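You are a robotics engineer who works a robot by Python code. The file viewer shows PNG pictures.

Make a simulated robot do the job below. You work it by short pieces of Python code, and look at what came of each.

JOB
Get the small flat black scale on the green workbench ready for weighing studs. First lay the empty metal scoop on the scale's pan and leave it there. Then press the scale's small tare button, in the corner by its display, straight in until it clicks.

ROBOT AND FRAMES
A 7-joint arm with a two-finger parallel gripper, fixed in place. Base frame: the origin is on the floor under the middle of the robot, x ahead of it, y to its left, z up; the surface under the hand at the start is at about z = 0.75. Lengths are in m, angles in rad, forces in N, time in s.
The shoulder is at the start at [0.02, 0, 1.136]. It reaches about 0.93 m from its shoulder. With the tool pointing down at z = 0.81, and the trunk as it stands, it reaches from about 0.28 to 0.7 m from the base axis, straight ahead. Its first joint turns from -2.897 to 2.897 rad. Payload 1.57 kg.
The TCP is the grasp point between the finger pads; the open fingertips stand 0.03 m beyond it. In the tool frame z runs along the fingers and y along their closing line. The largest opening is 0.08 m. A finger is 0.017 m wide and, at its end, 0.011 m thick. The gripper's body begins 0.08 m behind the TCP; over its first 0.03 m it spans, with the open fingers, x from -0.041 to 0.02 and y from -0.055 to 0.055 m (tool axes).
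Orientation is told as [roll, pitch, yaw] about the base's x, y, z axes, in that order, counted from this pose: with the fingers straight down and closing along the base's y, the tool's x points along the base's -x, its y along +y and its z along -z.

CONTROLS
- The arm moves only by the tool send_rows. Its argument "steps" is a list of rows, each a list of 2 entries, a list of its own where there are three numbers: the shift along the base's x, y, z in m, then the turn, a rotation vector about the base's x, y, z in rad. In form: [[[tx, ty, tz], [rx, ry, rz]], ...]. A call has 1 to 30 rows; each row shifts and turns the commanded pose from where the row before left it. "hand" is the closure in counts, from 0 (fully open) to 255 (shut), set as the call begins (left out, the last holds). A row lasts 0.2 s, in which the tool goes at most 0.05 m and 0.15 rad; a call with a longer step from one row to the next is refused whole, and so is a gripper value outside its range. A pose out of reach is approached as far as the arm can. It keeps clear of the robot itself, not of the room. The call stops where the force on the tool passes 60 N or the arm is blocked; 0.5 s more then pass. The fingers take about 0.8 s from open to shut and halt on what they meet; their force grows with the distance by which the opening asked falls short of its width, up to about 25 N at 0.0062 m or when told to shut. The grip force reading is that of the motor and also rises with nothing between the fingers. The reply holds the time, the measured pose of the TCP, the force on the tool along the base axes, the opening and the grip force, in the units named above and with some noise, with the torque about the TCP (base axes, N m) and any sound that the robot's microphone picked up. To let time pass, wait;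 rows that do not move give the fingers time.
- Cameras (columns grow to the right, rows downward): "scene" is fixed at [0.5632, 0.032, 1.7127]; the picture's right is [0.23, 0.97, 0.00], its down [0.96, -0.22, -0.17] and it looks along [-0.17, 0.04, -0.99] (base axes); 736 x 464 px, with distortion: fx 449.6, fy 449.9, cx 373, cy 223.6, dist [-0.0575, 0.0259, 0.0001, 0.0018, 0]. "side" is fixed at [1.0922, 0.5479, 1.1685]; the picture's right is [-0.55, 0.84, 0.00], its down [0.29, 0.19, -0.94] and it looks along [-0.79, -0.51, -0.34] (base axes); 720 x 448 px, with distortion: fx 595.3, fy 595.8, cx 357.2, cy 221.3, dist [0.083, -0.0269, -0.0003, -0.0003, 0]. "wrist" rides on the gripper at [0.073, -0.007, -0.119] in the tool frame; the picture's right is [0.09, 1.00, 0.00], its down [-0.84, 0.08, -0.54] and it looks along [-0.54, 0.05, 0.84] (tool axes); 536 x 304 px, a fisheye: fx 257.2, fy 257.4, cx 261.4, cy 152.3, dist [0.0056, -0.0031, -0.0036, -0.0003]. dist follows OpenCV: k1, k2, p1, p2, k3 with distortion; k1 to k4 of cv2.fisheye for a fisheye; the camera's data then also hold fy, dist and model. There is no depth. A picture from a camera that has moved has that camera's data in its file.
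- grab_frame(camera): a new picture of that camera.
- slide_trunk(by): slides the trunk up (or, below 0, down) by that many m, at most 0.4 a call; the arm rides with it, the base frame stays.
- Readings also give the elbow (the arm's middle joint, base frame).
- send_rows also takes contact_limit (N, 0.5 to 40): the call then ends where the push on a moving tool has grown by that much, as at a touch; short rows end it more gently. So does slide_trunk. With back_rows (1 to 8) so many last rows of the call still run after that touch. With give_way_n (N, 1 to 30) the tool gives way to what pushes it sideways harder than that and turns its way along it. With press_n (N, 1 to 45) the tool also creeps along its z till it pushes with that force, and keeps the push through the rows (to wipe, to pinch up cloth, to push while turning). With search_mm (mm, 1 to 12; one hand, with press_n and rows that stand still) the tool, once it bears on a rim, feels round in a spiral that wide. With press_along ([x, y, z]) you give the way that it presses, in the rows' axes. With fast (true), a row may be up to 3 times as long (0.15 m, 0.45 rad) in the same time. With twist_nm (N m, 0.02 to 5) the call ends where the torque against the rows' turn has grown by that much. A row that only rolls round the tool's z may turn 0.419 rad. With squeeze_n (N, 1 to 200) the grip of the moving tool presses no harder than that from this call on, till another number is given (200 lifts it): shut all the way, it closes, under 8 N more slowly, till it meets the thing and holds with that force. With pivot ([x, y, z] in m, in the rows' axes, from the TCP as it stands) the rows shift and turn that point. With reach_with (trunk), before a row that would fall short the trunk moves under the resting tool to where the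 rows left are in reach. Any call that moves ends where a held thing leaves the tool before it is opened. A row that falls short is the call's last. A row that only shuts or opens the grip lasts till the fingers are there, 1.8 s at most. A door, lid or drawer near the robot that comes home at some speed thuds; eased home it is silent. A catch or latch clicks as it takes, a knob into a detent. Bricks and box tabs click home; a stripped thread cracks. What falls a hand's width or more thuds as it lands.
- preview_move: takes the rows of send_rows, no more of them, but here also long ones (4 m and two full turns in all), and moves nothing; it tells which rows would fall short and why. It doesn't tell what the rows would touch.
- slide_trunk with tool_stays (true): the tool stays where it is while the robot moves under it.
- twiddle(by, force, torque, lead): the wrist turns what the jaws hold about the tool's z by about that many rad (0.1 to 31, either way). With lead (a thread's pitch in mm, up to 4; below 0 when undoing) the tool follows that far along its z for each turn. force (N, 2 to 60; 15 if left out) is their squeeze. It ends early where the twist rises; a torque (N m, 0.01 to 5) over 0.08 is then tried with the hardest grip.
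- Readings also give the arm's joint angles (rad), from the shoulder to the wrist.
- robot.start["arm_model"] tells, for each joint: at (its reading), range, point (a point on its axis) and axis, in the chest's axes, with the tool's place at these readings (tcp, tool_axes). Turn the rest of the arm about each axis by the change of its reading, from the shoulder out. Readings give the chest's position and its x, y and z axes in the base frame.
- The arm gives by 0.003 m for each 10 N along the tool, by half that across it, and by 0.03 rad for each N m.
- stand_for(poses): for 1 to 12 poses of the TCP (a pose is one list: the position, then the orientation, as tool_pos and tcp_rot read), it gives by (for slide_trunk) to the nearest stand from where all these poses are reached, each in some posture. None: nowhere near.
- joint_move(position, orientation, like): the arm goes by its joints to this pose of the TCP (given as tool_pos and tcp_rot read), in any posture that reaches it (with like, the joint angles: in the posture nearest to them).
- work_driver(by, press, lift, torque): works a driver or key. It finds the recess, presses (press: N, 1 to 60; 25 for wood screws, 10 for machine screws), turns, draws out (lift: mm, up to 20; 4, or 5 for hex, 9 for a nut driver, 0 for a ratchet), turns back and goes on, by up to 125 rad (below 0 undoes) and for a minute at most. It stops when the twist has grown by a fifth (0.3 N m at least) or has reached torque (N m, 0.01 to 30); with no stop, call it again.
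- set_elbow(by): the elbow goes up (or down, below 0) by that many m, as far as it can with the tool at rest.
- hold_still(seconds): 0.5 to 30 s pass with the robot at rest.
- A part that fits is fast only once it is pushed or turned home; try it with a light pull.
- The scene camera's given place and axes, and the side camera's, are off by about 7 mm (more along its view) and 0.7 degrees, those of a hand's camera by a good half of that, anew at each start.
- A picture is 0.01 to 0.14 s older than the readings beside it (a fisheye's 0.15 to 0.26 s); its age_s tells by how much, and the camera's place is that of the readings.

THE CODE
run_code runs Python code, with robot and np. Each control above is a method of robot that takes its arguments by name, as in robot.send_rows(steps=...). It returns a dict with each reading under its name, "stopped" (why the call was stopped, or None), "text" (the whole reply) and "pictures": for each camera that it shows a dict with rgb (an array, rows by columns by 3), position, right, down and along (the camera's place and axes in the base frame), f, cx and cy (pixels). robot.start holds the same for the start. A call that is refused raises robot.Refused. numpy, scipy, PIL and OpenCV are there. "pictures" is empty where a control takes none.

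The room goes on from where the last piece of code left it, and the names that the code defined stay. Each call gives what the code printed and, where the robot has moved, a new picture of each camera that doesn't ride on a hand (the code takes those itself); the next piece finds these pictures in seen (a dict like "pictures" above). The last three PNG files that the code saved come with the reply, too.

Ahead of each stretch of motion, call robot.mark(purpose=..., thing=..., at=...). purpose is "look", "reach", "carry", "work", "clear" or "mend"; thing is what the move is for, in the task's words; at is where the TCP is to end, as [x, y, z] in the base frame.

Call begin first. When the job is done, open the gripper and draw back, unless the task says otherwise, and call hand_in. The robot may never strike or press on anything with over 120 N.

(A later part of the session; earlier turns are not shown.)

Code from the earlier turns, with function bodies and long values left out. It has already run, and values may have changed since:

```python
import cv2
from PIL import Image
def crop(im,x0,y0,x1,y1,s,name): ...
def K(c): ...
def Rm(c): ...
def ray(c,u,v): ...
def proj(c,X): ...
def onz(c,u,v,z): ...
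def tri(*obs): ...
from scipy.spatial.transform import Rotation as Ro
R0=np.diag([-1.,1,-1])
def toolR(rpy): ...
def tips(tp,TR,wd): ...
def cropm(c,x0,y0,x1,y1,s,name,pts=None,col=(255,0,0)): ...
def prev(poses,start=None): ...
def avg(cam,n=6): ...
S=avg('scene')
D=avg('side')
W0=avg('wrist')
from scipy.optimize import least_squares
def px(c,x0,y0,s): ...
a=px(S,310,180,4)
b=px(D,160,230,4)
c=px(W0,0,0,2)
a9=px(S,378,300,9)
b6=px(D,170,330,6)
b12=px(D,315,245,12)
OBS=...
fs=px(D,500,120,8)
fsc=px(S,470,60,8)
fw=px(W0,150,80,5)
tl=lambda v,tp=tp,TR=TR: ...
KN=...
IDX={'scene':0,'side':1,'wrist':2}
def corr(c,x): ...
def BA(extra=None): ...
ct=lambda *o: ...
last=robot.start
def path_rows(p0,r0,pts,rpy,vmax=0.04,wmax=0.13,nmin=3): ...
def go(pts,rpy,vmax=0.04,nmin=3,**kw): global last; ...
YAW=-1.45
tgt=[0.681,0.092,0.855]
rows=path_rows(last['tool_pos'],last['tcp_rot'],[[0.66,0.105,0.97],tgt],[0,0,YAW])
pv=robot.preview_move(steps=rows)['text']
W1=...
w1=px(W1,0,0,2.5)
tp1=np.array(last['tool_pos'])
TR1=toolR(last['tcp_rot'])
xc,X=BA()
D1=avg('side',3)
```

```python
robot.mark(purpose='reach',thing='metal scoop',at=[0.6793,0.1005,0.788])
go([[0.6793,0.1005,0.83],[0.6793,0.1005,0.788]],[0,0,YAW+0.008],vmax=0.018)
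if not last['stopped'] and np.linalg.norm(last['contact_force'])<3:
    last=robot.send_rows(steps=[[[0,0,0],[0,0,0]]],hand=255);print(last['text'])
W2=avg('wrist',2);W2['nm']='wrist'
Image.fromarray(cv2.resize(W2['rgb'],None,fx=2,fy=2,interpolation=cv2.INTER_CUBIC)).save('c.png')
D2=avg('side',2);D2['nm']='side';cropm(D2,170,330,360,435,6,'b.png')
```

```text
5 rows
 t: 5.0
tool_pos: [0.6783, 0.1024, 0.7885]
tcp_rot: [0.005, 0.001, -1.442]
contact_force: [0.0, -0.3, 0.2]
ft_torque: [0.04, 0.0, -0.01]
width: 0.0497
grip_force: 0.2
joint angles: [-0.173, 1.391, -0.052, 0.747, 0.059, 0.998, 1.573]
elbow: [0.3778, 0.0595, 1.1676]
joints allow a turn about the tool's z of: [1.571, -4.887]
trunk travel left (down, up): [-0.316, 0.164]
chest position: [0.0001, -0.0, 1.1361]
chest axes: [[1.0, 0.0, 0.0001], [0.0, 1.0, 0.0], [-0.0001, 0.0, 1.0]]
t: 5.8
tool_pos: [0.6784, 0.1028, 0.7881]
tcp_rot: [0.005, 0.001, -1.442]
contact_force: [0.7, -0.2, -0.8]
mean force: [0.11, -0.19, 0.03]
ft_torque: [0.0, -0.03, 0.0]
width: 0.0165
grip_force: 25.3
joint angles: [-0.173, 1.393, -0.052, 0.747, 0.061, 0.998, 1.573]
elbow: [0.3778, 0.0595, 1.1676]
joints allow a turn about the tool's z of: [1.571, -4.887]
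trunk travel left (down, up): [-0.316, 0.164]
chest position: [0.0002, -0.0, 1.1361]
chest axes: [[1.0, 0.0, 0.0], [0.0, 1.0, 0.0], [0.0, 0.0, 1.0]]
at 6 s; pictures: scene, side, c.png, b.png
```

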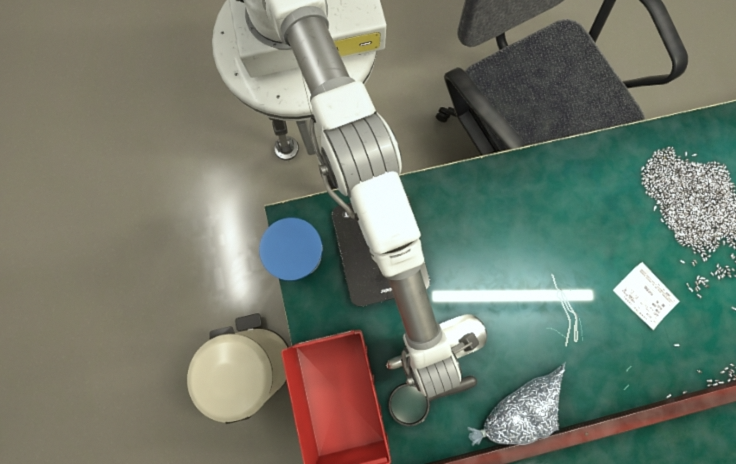

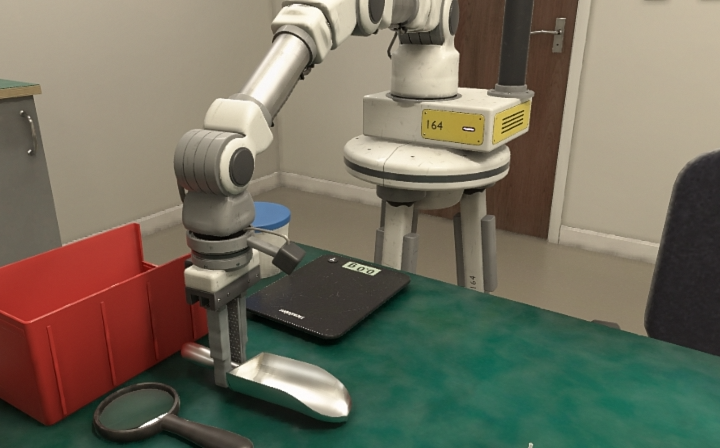

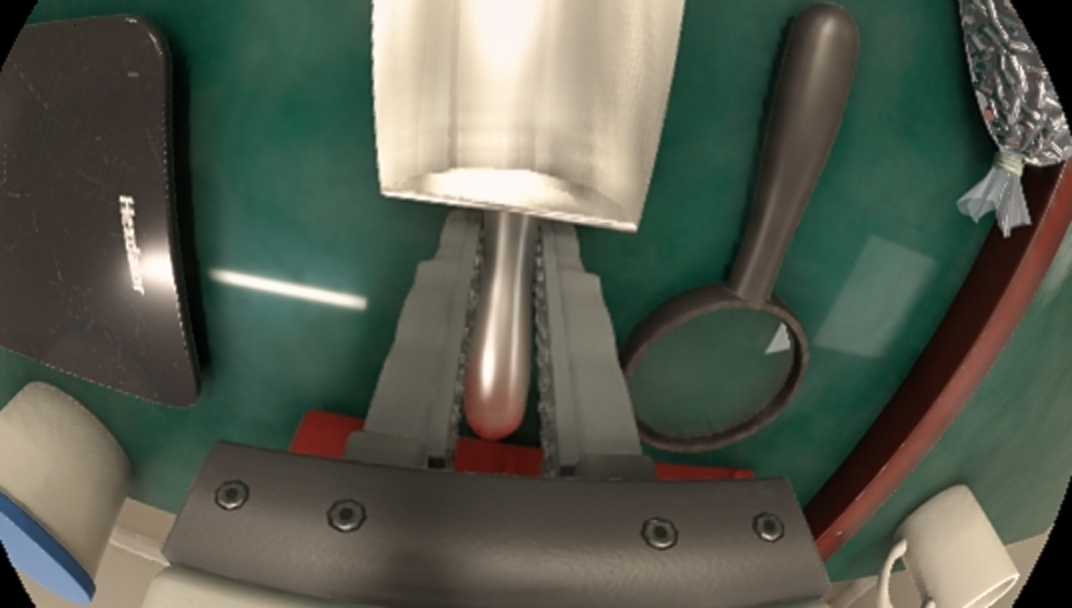

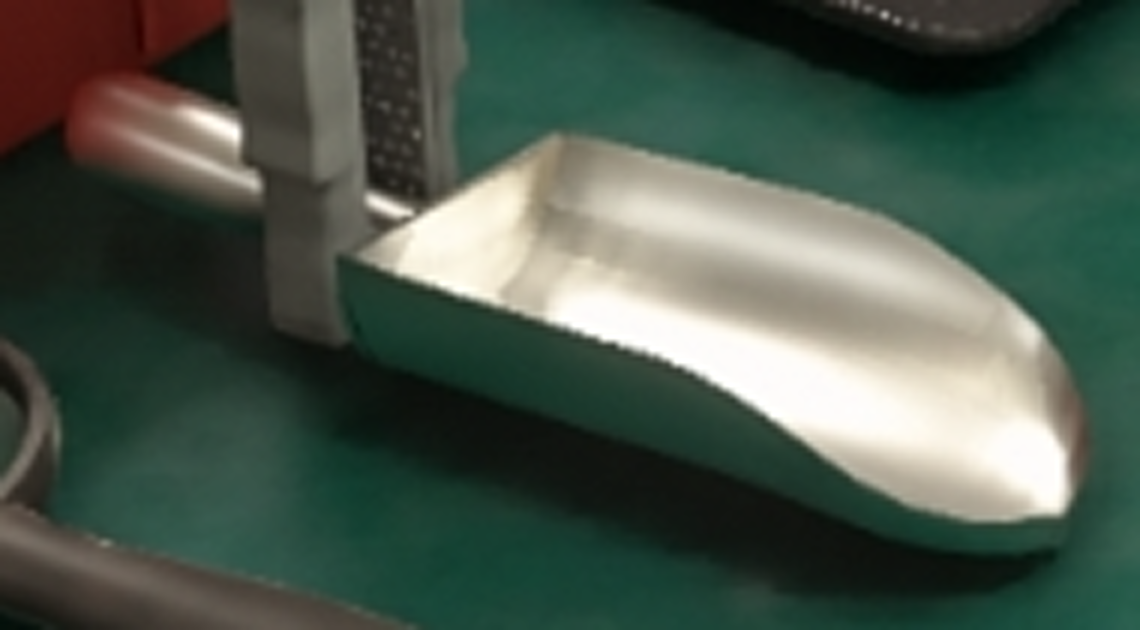

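```python
print('bin foot',onz(corr(D,xc),*b(212,403)[1:],0.749),'bin top',ct(a(205,603),b(190,58)),'tub',ct((S,290.5,249),(D,252,215)))
cmd=dict(p=np.array([0.6795,0.1022,0.7881]),r=np.array([0.004,0,-1.442]))
def go(pts,rpy,vmax=0.04,nmin=3,tail=0,**kw):
    global last
    rows=path_rows(cmd['p'],cmd['r'],pts,rpy,vmax,nmin=nmin)+[[[0,0,0],[0,0,0]]]*tail
    last=robot.send_rows(steps=rows,**kw);print(len(rows),'rows',last['stopped'],'\n',last['text'].split('joint angles')[0], [l for l in last['text'].split('\n') if 'sound' in l or 'click' in l])
    if last['stopped']: cmd.update(p=np.array(last['tool_pos']),r=np.array(last['tcp_rot']))
    else: cmd.update(p=np.array(pts[-1],float),r=np.array(rpy,float))
    return last
robot.mark(purpose='carry',thing='metal scoop',at=[0.512,0.037,0.807])
go([[0.6795,0.1022,0.84],[0.655,0.108,0.855]],[0.004,0,-1.42],vmax=0.022)
W3=avg('wrist',2);W3['nm']='wrist'
Image.fromarray(cv2.resize(W3['rgb'],None,fx=2,fy=2,interpolation=cv2.INTER_CUBIC)).save('c.png')
D3=avg('side',2);D3['nm']='side'
G0=(np.array([0.6784,0.1028,0.7881]),toolR([0.005,0.001,-1.442]))
SP=np.array([X['sn'],X['sf'],ct(a9(965,265),b6(1062,517))[0],[0.687,0.0399,0.7769]])
SL=(SP-G0[0])@G0[1]
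held=lambda:np.array(last['tool_pos'])+SL@toolR(last['tcp_rot']).T
cropm(corr(D3,xc),170,250,390,400,5,'b.png',held())
```

```text
bin foot [ 0.60813598 -0.00575688  0.749     ] bin top (array([ 6.049e-01, -7.000e-04,  8.749e-01]), [0.0028, 0.0028]) tub (array([ 0.422, -0.099,  0.84 ]), [0.0001, 0.0001])
4 rows None 
 t: 7.0
tool_pos: [0.6556, 0.1103, 0.8547]
tcp_rot: [0.003, -0.001, -1.414]
contact_force: [0.0, 0.4, -0.4]
ft_torque: [-0.05, 0.01, 0.04]
width: 0.016
grip_force: 25.0
 []
at 7 s; pictures: scene, side, c.png, b.png
```

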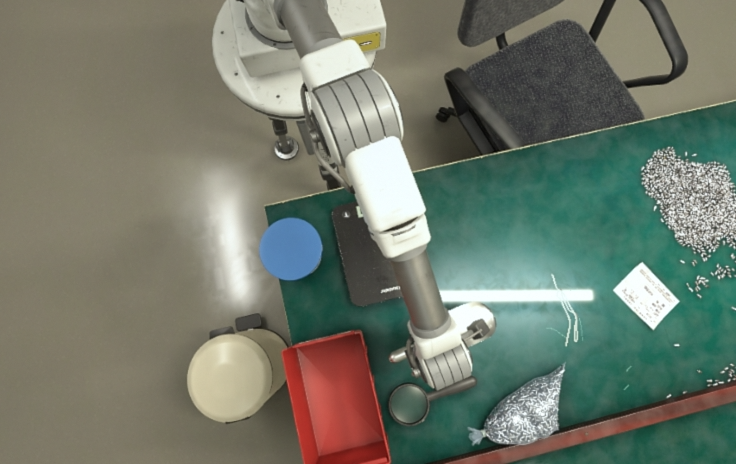

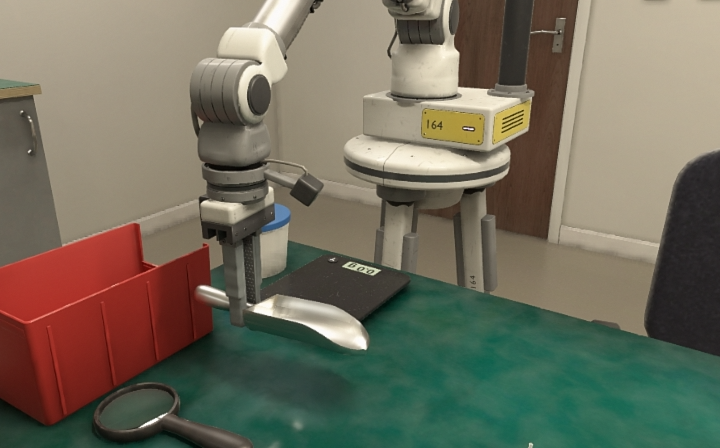

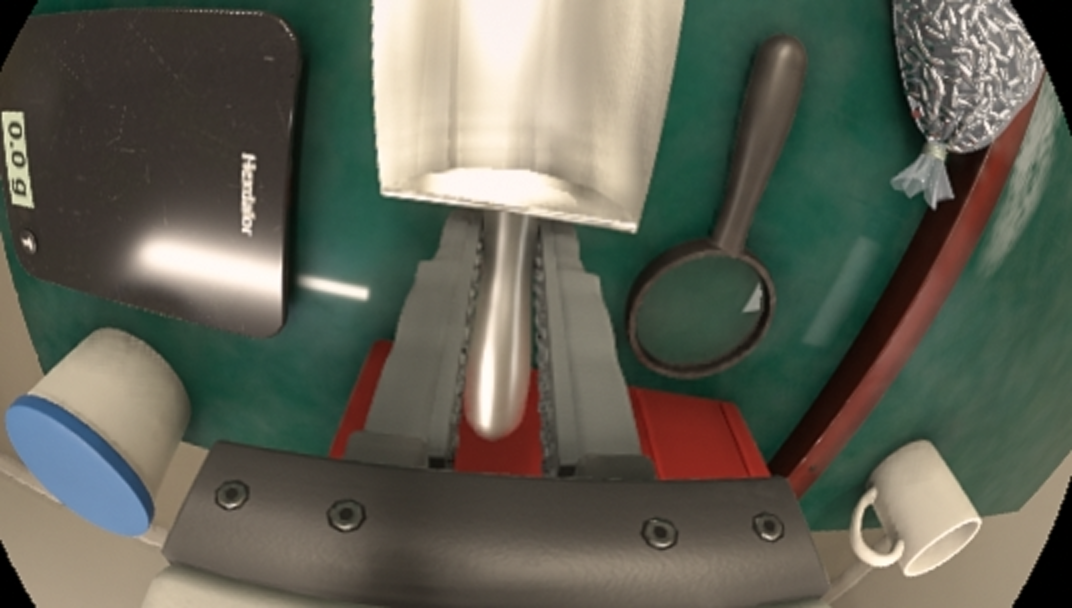

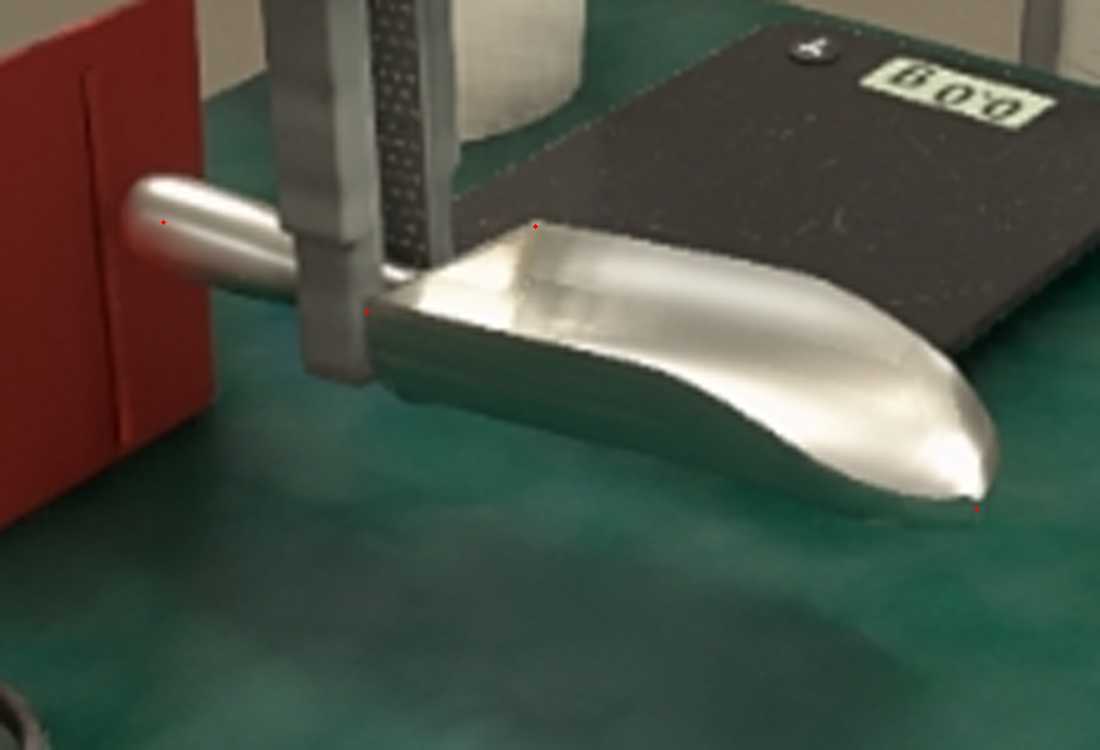

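```python
pts=[[0.54,0.125,0.865],[0.508,0.075,0.865],[0.510,0.038,0.85],[0.510,0.038,0.818]];rp=[0.004,0,-0.87]
rows=path_rows(cmd['p'],cmd['r'],pts,rp,0.03)
p=cmd['p'].copy();R=Ro.from_euler('xyz',cmd['r']);cl=[]
for d,r in rows:
    p=p+d;R=Ro.from_rotvec(r)*R;M=R.as_matrix()@R0;e=p+M@SL[3]
    cl.append(np.hypot(max(0.603-e[0],0),max(e[1]-0.002,0))-0.011)
print(np.round(cl,3),robot.preview_move(steps=rows)['text'])
if min(cl)>0.02:
    go(pts,rp,vmax=0.03)
    W4=avg('wrist',3);W4['nm']='wrist'
    Image.fromarray(cv2.resize(W4['rgb'],None,fx=2.5,fy=2.5,interpolation=cv2.INTER_CUBIC)).save('c.png')
    D4=avg('side',2);D4['nm']='side';cropm(corr(D4,xc),200,220,420,360,5,'b.png',held())
```

```text
[0.034 0.036 0.037 0.034 0.035 0.039 0.043 0.042 0.041] every row is in reach
9 rows None 
 t: 9.2
tool_pos: [0.5088, 0.0373, 0.8186]
tcp_rot: [0.002, -0.003, -0.87]
contact_force: [0.8, 0.5, -0.6]
ft_torque: [-0.04, -0.01, 0.03]
width: 0.016
grip_force: 25.2
 []
at 9 s; pictures: scene, side, c.png, b.png
```

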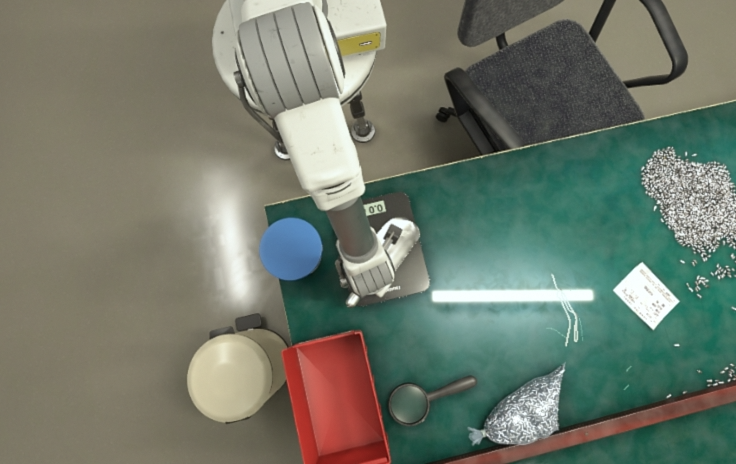

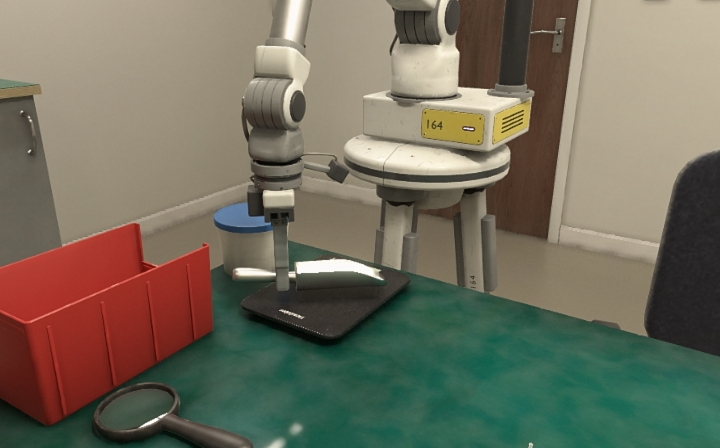

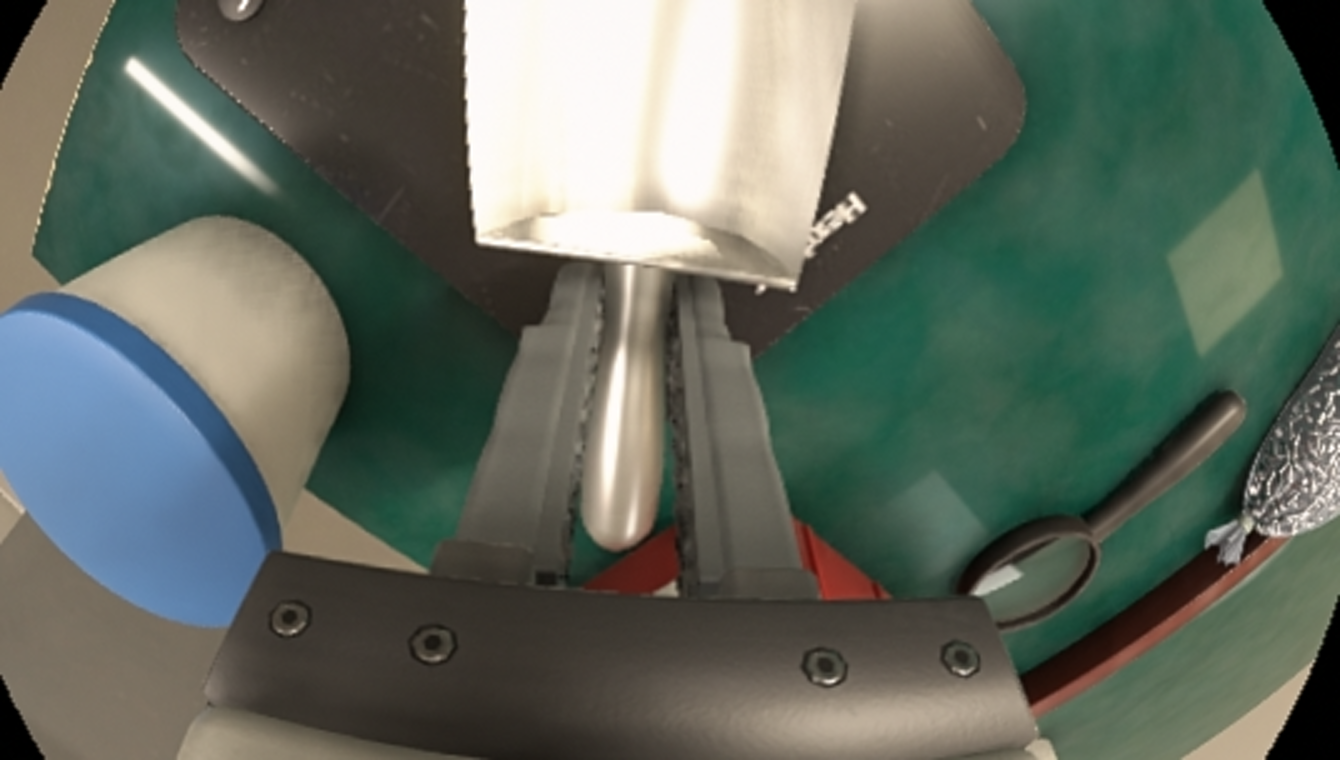

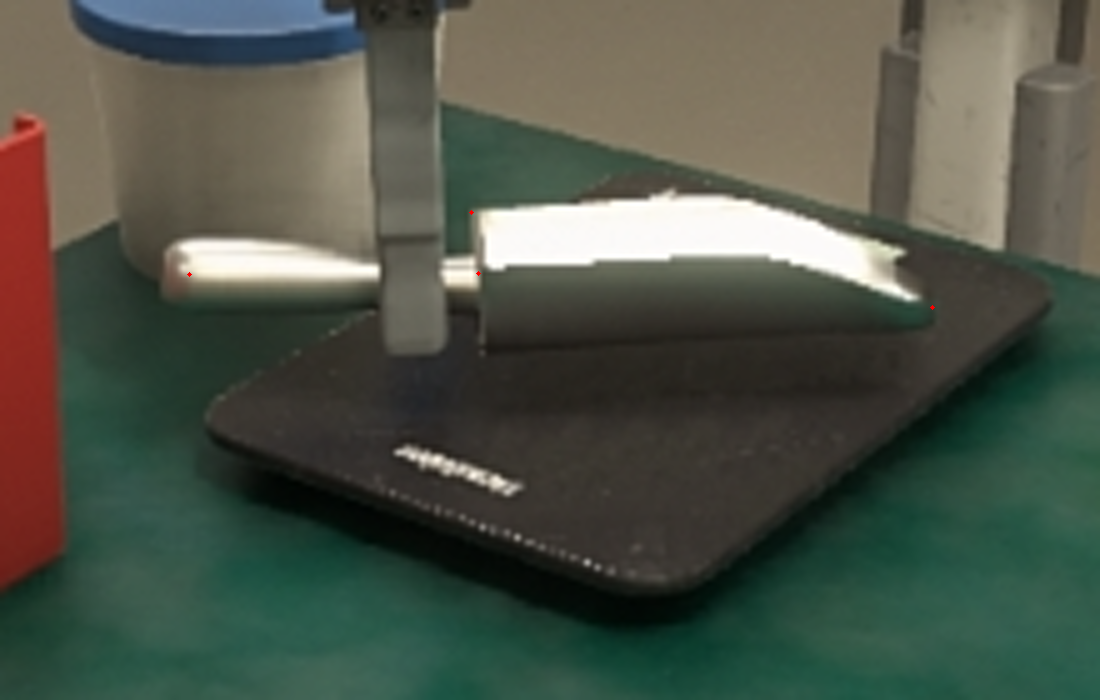

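```python
robot.mark(purpose='carry',thing='metal scoop',at=[0.510,0.038,0.806])
last=robot.send_rows(steps=[[[0,0,-d],[0,0,0]] for d in (.003,.003,.002,.0015,.0015,.0012,.0012,.001,.001,.001,.001)],contact_limit=2.0)
print(last['stopped'],last['text'])
D5=avg('side',2);D5['nm']='side';cropm(D5,200,220,420,360,5,'b.png')
S5=avg('scene',2);cropm(S5,320,180,450,320,6,'a.png')
```

```text
stopped in row 9: the force on the tool changed by as much as was asked; the commanded pose now lies on the row's line, as far along as the tool got t: 11.5
tool_pos: [0.5103, 0.0373, 0.8057]
tcp_rot: [0.001, -0.002, -0.87]
contact_force: [-0.2, -0.6, 0.7]
ft_torque: [0.02, 0.02, -0.02]
width: 0.016
grip_force: 25.2
joint angles: [-0.021, 0.942, 0.075, 1.747, -0.141, 0.456, 1.065]
elbow: [0.3315, 0.0112, 1.3206]
joints allow a turn about the tool's z of: [2.967, -4.887]
trunk travel left (down, up): [-0.317, 0.163]
chest position: [0.0002, -0.0006, 1.1373]
chest axes: [[1.0, 0.0, 0.0], [0.0, 1.0, 0.0], [0.0, 0.0, 1.0]]
stopped in row 9: the force on the tool changed by as much as was asked; the commanded pose now lies on the row's line, as far along as the tool got
at 12 s; pictures: scene, side, b.png, a.png
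```

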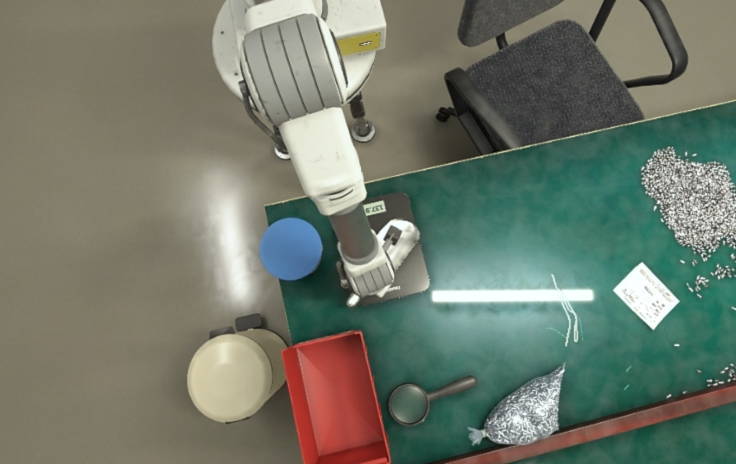

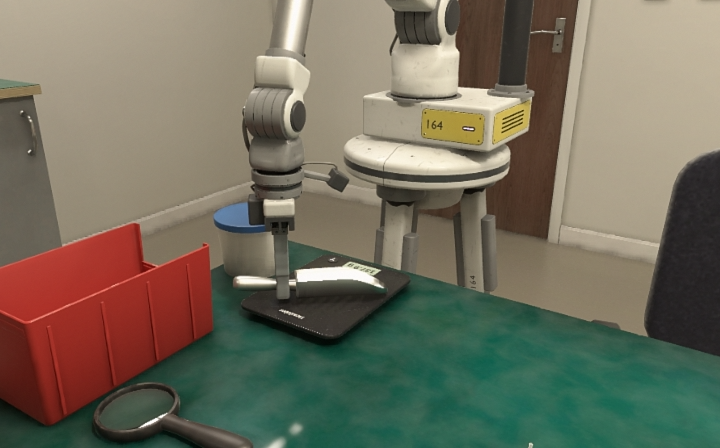

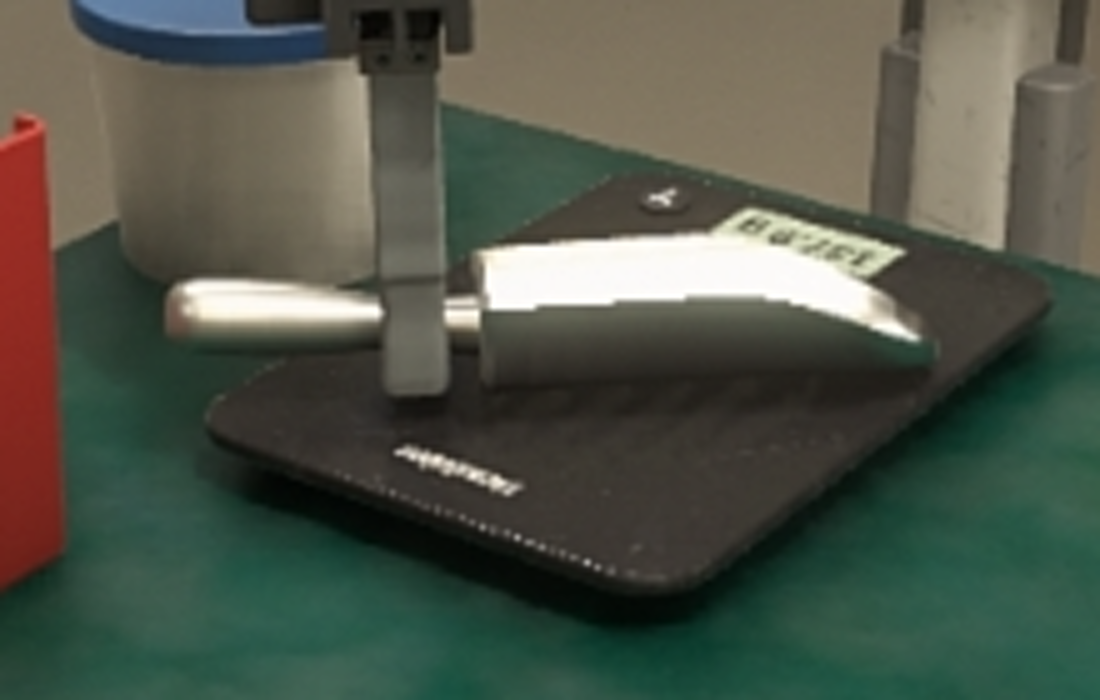

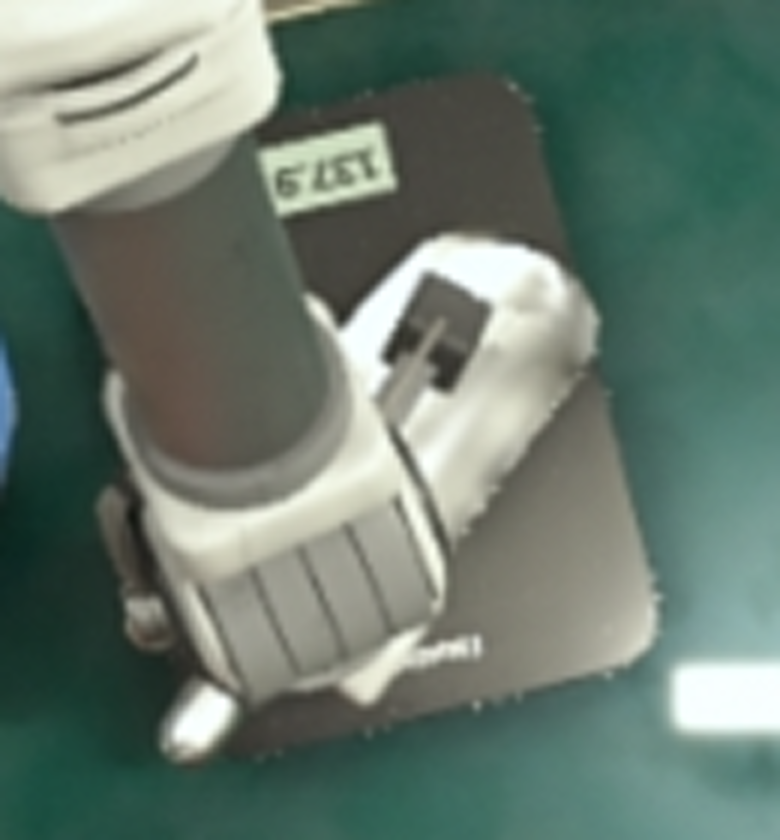

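```python
cmd.update(p=np.array([0.510,0.0375,0.8057]),r=np.array([0.002,-0.002,-0.87]))
robot.mark(purpose='clear',thing='metal scoop',at=[0.508,0.037,0.868])
last=robot.send_rows(steps=[[[0,0,0],[0,0,0]]],hand=115);print(last['width'],last['contact_force'],last['stopped'])
go([[0.510,0.0375,0.85],[0.508,0.037,0.868]],[0.002,-0.002,-0.87],vmax=0.03)
if not last['stopped']:
    robot.mark(purpose='reach',thing='tare button',at=[0.365,0.0203,0.818])
    go([[0.47,0.033,0.885],[0.365,0.0203,0.885],[0.365,0.0203,0.818]],[0,0,-0.87],vmax=0.035,hand=255)
W6=avg('wrist',4);W6['nm']='wrist'
D6=avg('side',4);D6['nm']='side'
tp6=np.array(last['tool_pos']);TR6=toolR(last['tcp_rot'])
Image.fromarray(cv2.resize(W6['rgb'],None,fx=2.5,fy=2.5,interpolation=cv2.INTER_CUBIC)).save('c.png')
cropm(corr(D6,xc),300,220,390,290,12,'b.png',np.r_[tips(tp6,TR6,0),[X['button']]])
cropm(corr(W6,xc),210,60,310,150,10,'a.png',np.r_[tips(tp6,TR6,0),[X['button']]])
```

```text
0.044 [0.6, 1.0, -0.8] None
3 rows None 
 t: 13.0
tool_pos: [0.5084, 0.0384, 0.8687]
tcp_rot: [0.003, -0.003, -0.87]
contact_force: [-0.1, -0.3, -0.1]
ft_torque: [0.02, 0.01, -0.01]
width: 0.044
grip_force: 0.1
 []
7 rows None 
 t: 14.9
tool_pos: [0.3642, 0.0214, 0.8179]
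tcp_rot: [0.001, -0.002, -0.87]
contact_force: [0.4, -0.3, 0.7]
ft_torque: [0.01, 0.03, 0.0]
width: 0.0001
grip_force: 17.8
 []
at 15 s; pictures: scene, side, c.png, b.png, a.png
```

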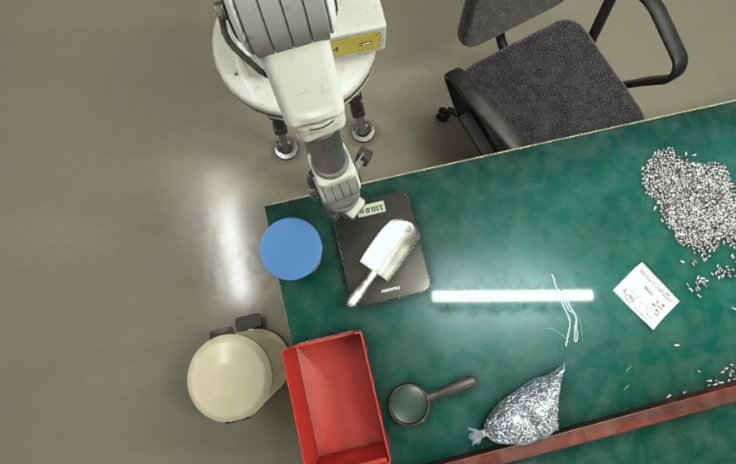

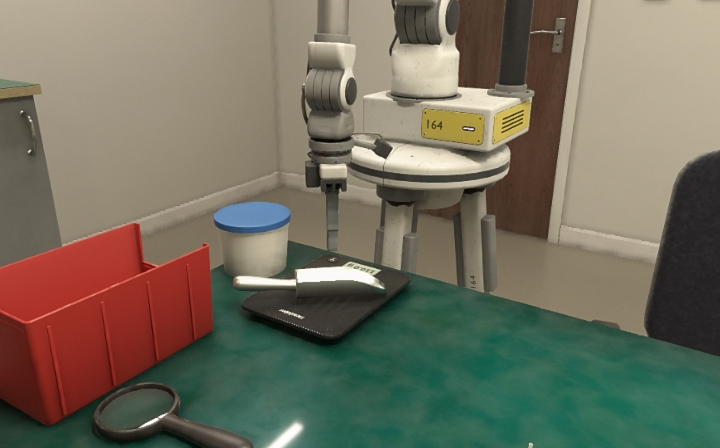

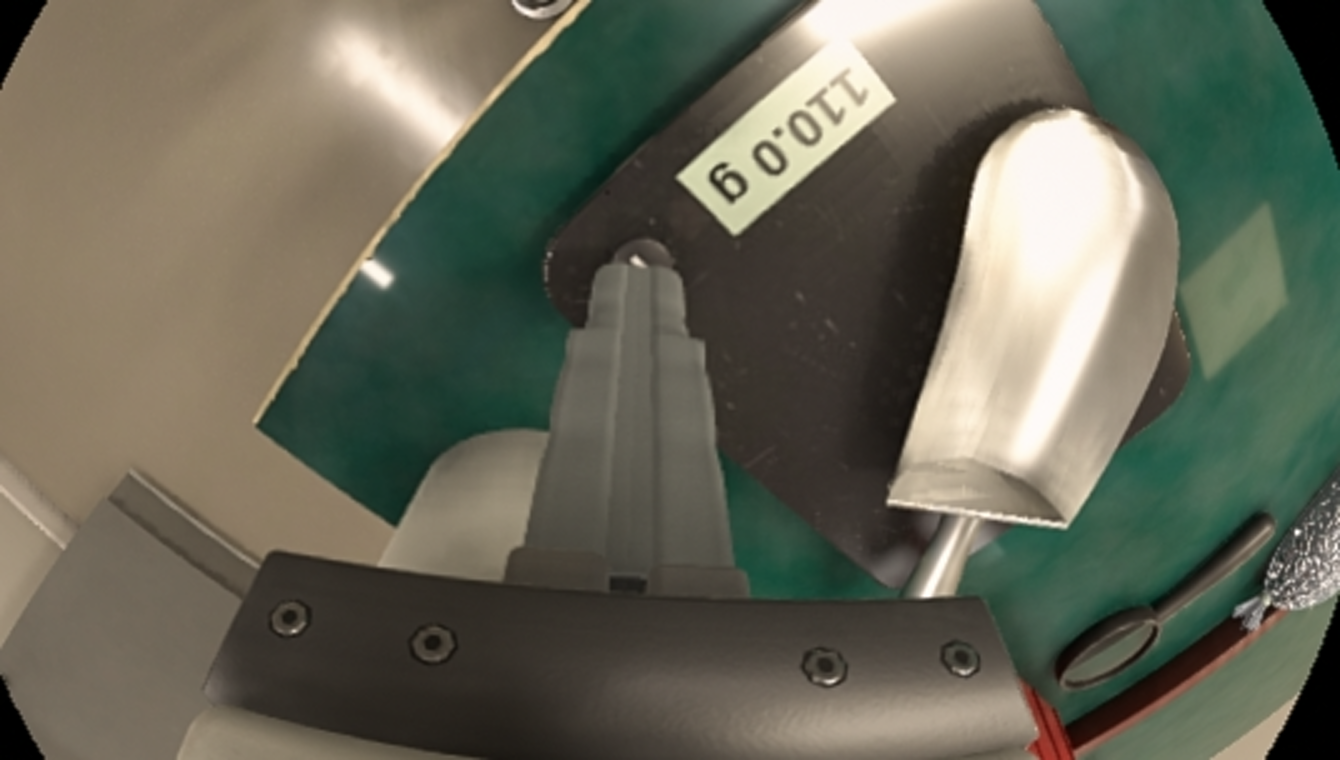

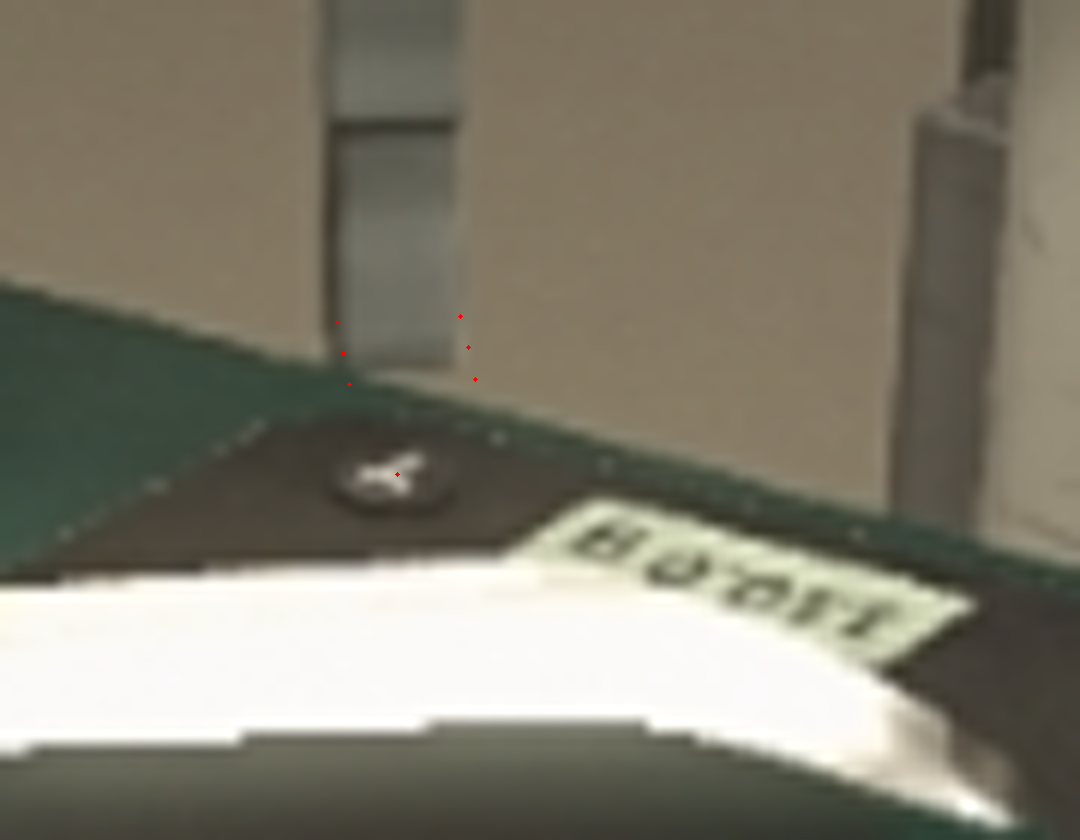

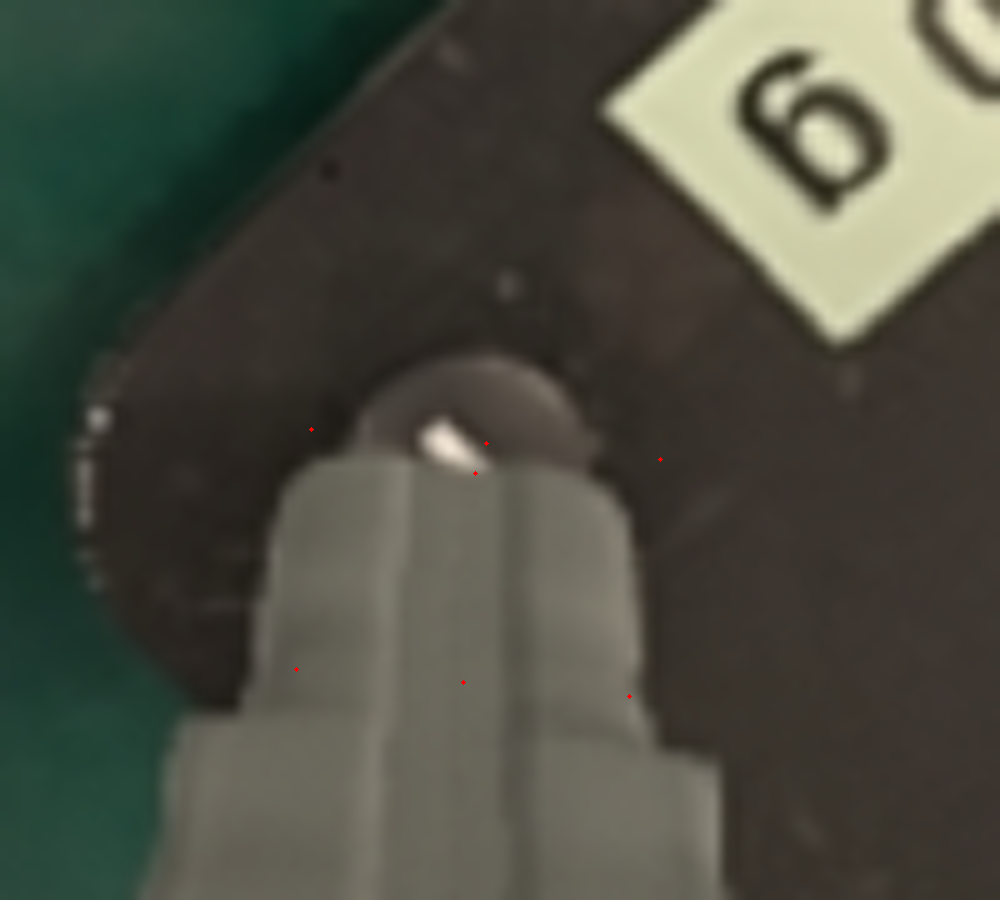

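```python
robot.mark(purpose='work',thing='tare button',at=[0.3657,0.0209,0.797])
rows=[[[0.0007,0.0006,-0.005],[0,0,0]]]+[[[0,0,-d],[0,0,0]] for d in (.005,.004,.002,.0015,.001,.001,.001,.001,.001,.001,.001,.001)]+[[[0,0,0.006],[0,0,0]],[[0,0,0.014],[0,0,0]]]
last=robot.send_rows(steps=rows,contact_limit=7,back_rows=2)
print(last['text'])
W7=avg('wrist',2);Image.fromarray(cv2.resize(W7['rgb'],None,fx=2,fy=2,interpolation=cv2.INTER_CUBIC)).save('c.png')
```

```text
t: 18.6
tool_pos: [0.3657, 0.0218, 0.8175]
tcp_rot: [0.001, -0.002, -0.87]
contact_force: [1.2, 0.3, 0.3]
ft_torque: [0.01, 0.01, 0.02]
width: 0.0001
grip_force: 18.2
joint angles: [-0.047, 0.752, 0.019, 2.269, -0.119, 0.119, 1.049]
elbow: [0.2907, 0.0138, 1.3762]
joints allow a turn about the tool's z of: [3.316, -5.061]
a touch in row 12; it went on from row 14
trunk travel left (down, up): [-0.317, 0.163]
chest position: [0.0003, -0.0006, 1.1373]
chest axes: [[1.0, 0.0, -0.0001], [0.0, 1.0, 0.0], [0.0001, 0.0, 1.0]]
heard: click
at 19 s; pictures: scene, side, c.png
```

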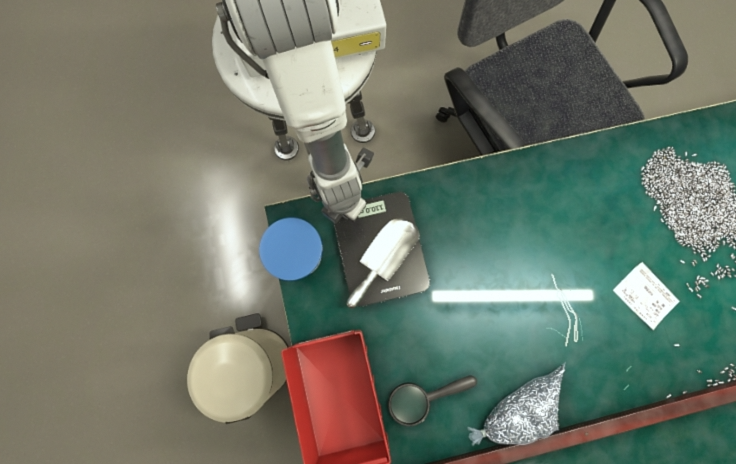

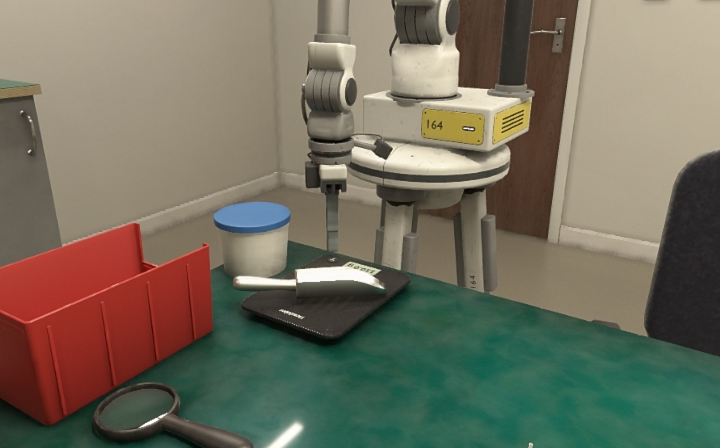

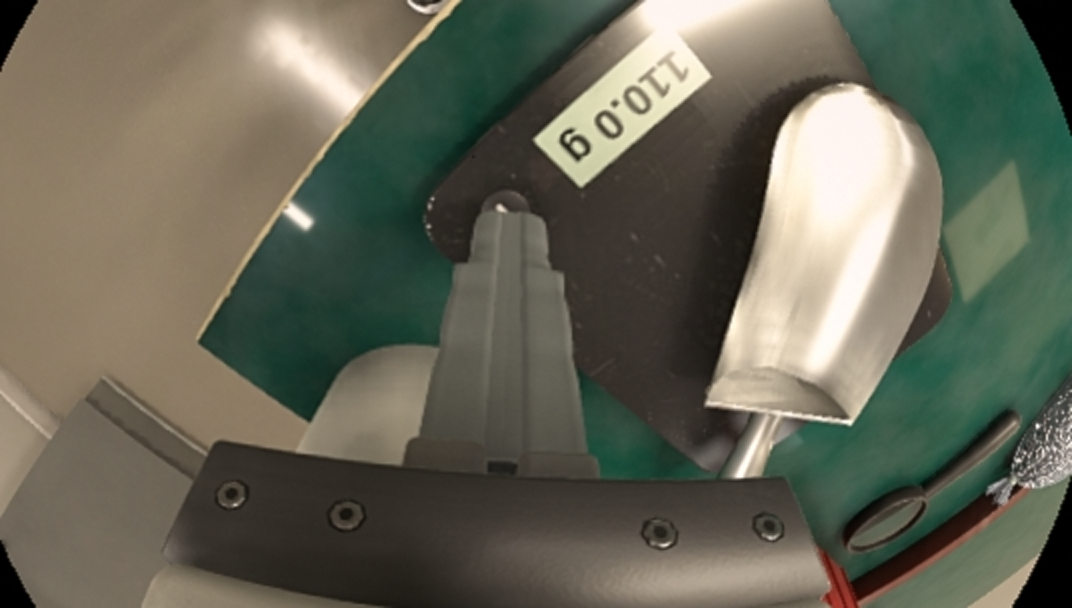

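```python
last=robot.hold_still(seconds=1.5);print(last['text'])
W7=avg('wrist',2);Image.fromarray(cv2.resize(W7['rgb'],None,fx=2,fy=2,interpolation=cv2.INTER_CUBIC)).save('c.png')
```

```text
t: 20.1
tool_pos: [0.3659, 0.0218, 0.8177]
tcp_rot: [0.001, -0.002, -0.87]
contact_force: [-0.1, -0.3, 0.3]
mean force: [-0.27, 0.07, 0.16]
ft_torque: [0.01, 0.0, -0.02]
width: 0.0001
grip_force: 17.9
joint angles: [-0.047, 0.752, 0.019, 2.267, -0.119, 0.12, 1.049]
elbow: [0.2909, 0.0162, 1.3798]
trunk travel left (down, up): [-0.317, 0.163]
chest position: [0.0002, -0.0006, 1.1373]
chest axes: [[1.0, 0.0, 0.0], [0.0, 1.0, 0.0], [0.0, 0.0, 1.0]]
at 20 s; pictures: scene, side, c.png
```

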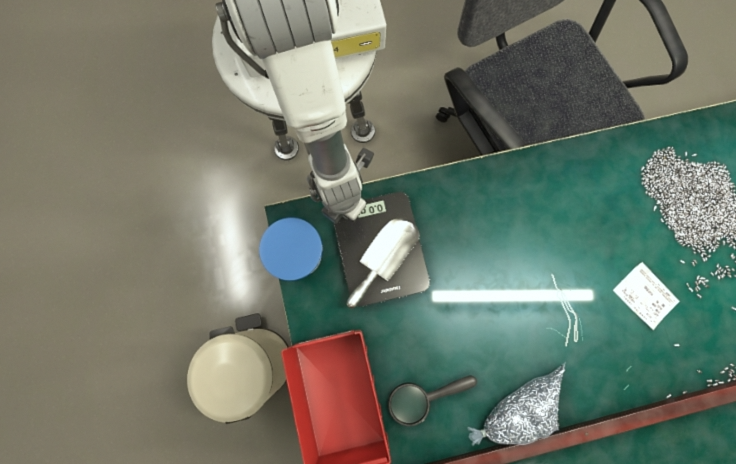

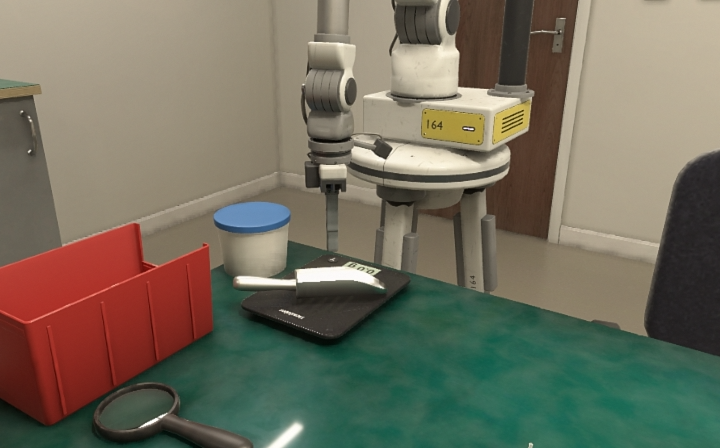

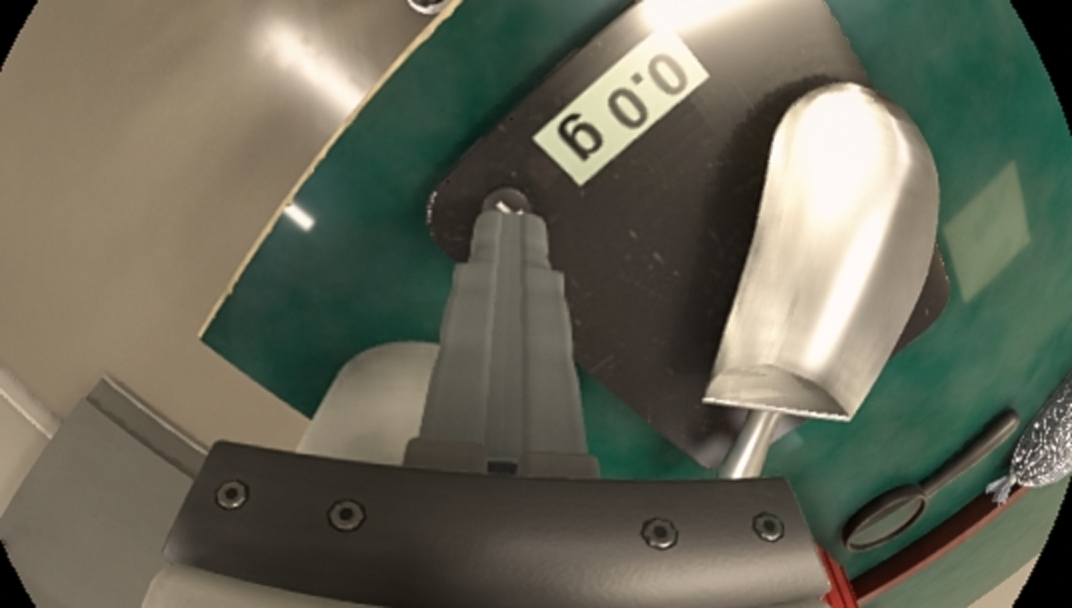

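```python
cmd.update(p=np.array([0.3657,0.0212,0.8176]),r=np.array([0,0,-0.87]))
pts=[[0.3657,0.0212,0.93],[0.36,0.13,0.97]]
print(robot.preview_move(steps=path_rows(cmd['p'],cmd['r'],pts,[0,0,-0.87]))['text'])
robot.mark(purpose='clear',thing='tare button',at=pts[-1])
go(pts,[0,0,-0.87],hand=0)
W8=avg('wrist',2);Image.fromarray(cv2.resize(W8['rgb'],None,fx=2,fy=2,interpolation=cv2.INTER_CUBIC)).save('c.png')
cropm(avg('side',3),200,220,420,360,5,'b.png')
```

```text
every row is in reach
7 rows None 
 t: 22.0
tool_pos: [0.3598, 0.1303, 0.9693]
tcp_rot: [0.001, -0.003, -0.87]
contact_force: [-0.3, 0.7, 0.8]
ft_torque: [-0.01, -0.01, 0.03]
width: 0.0799
grip_force: 0.1
 []
at 22 s; pictures: scene, side, c.png, b.png
```

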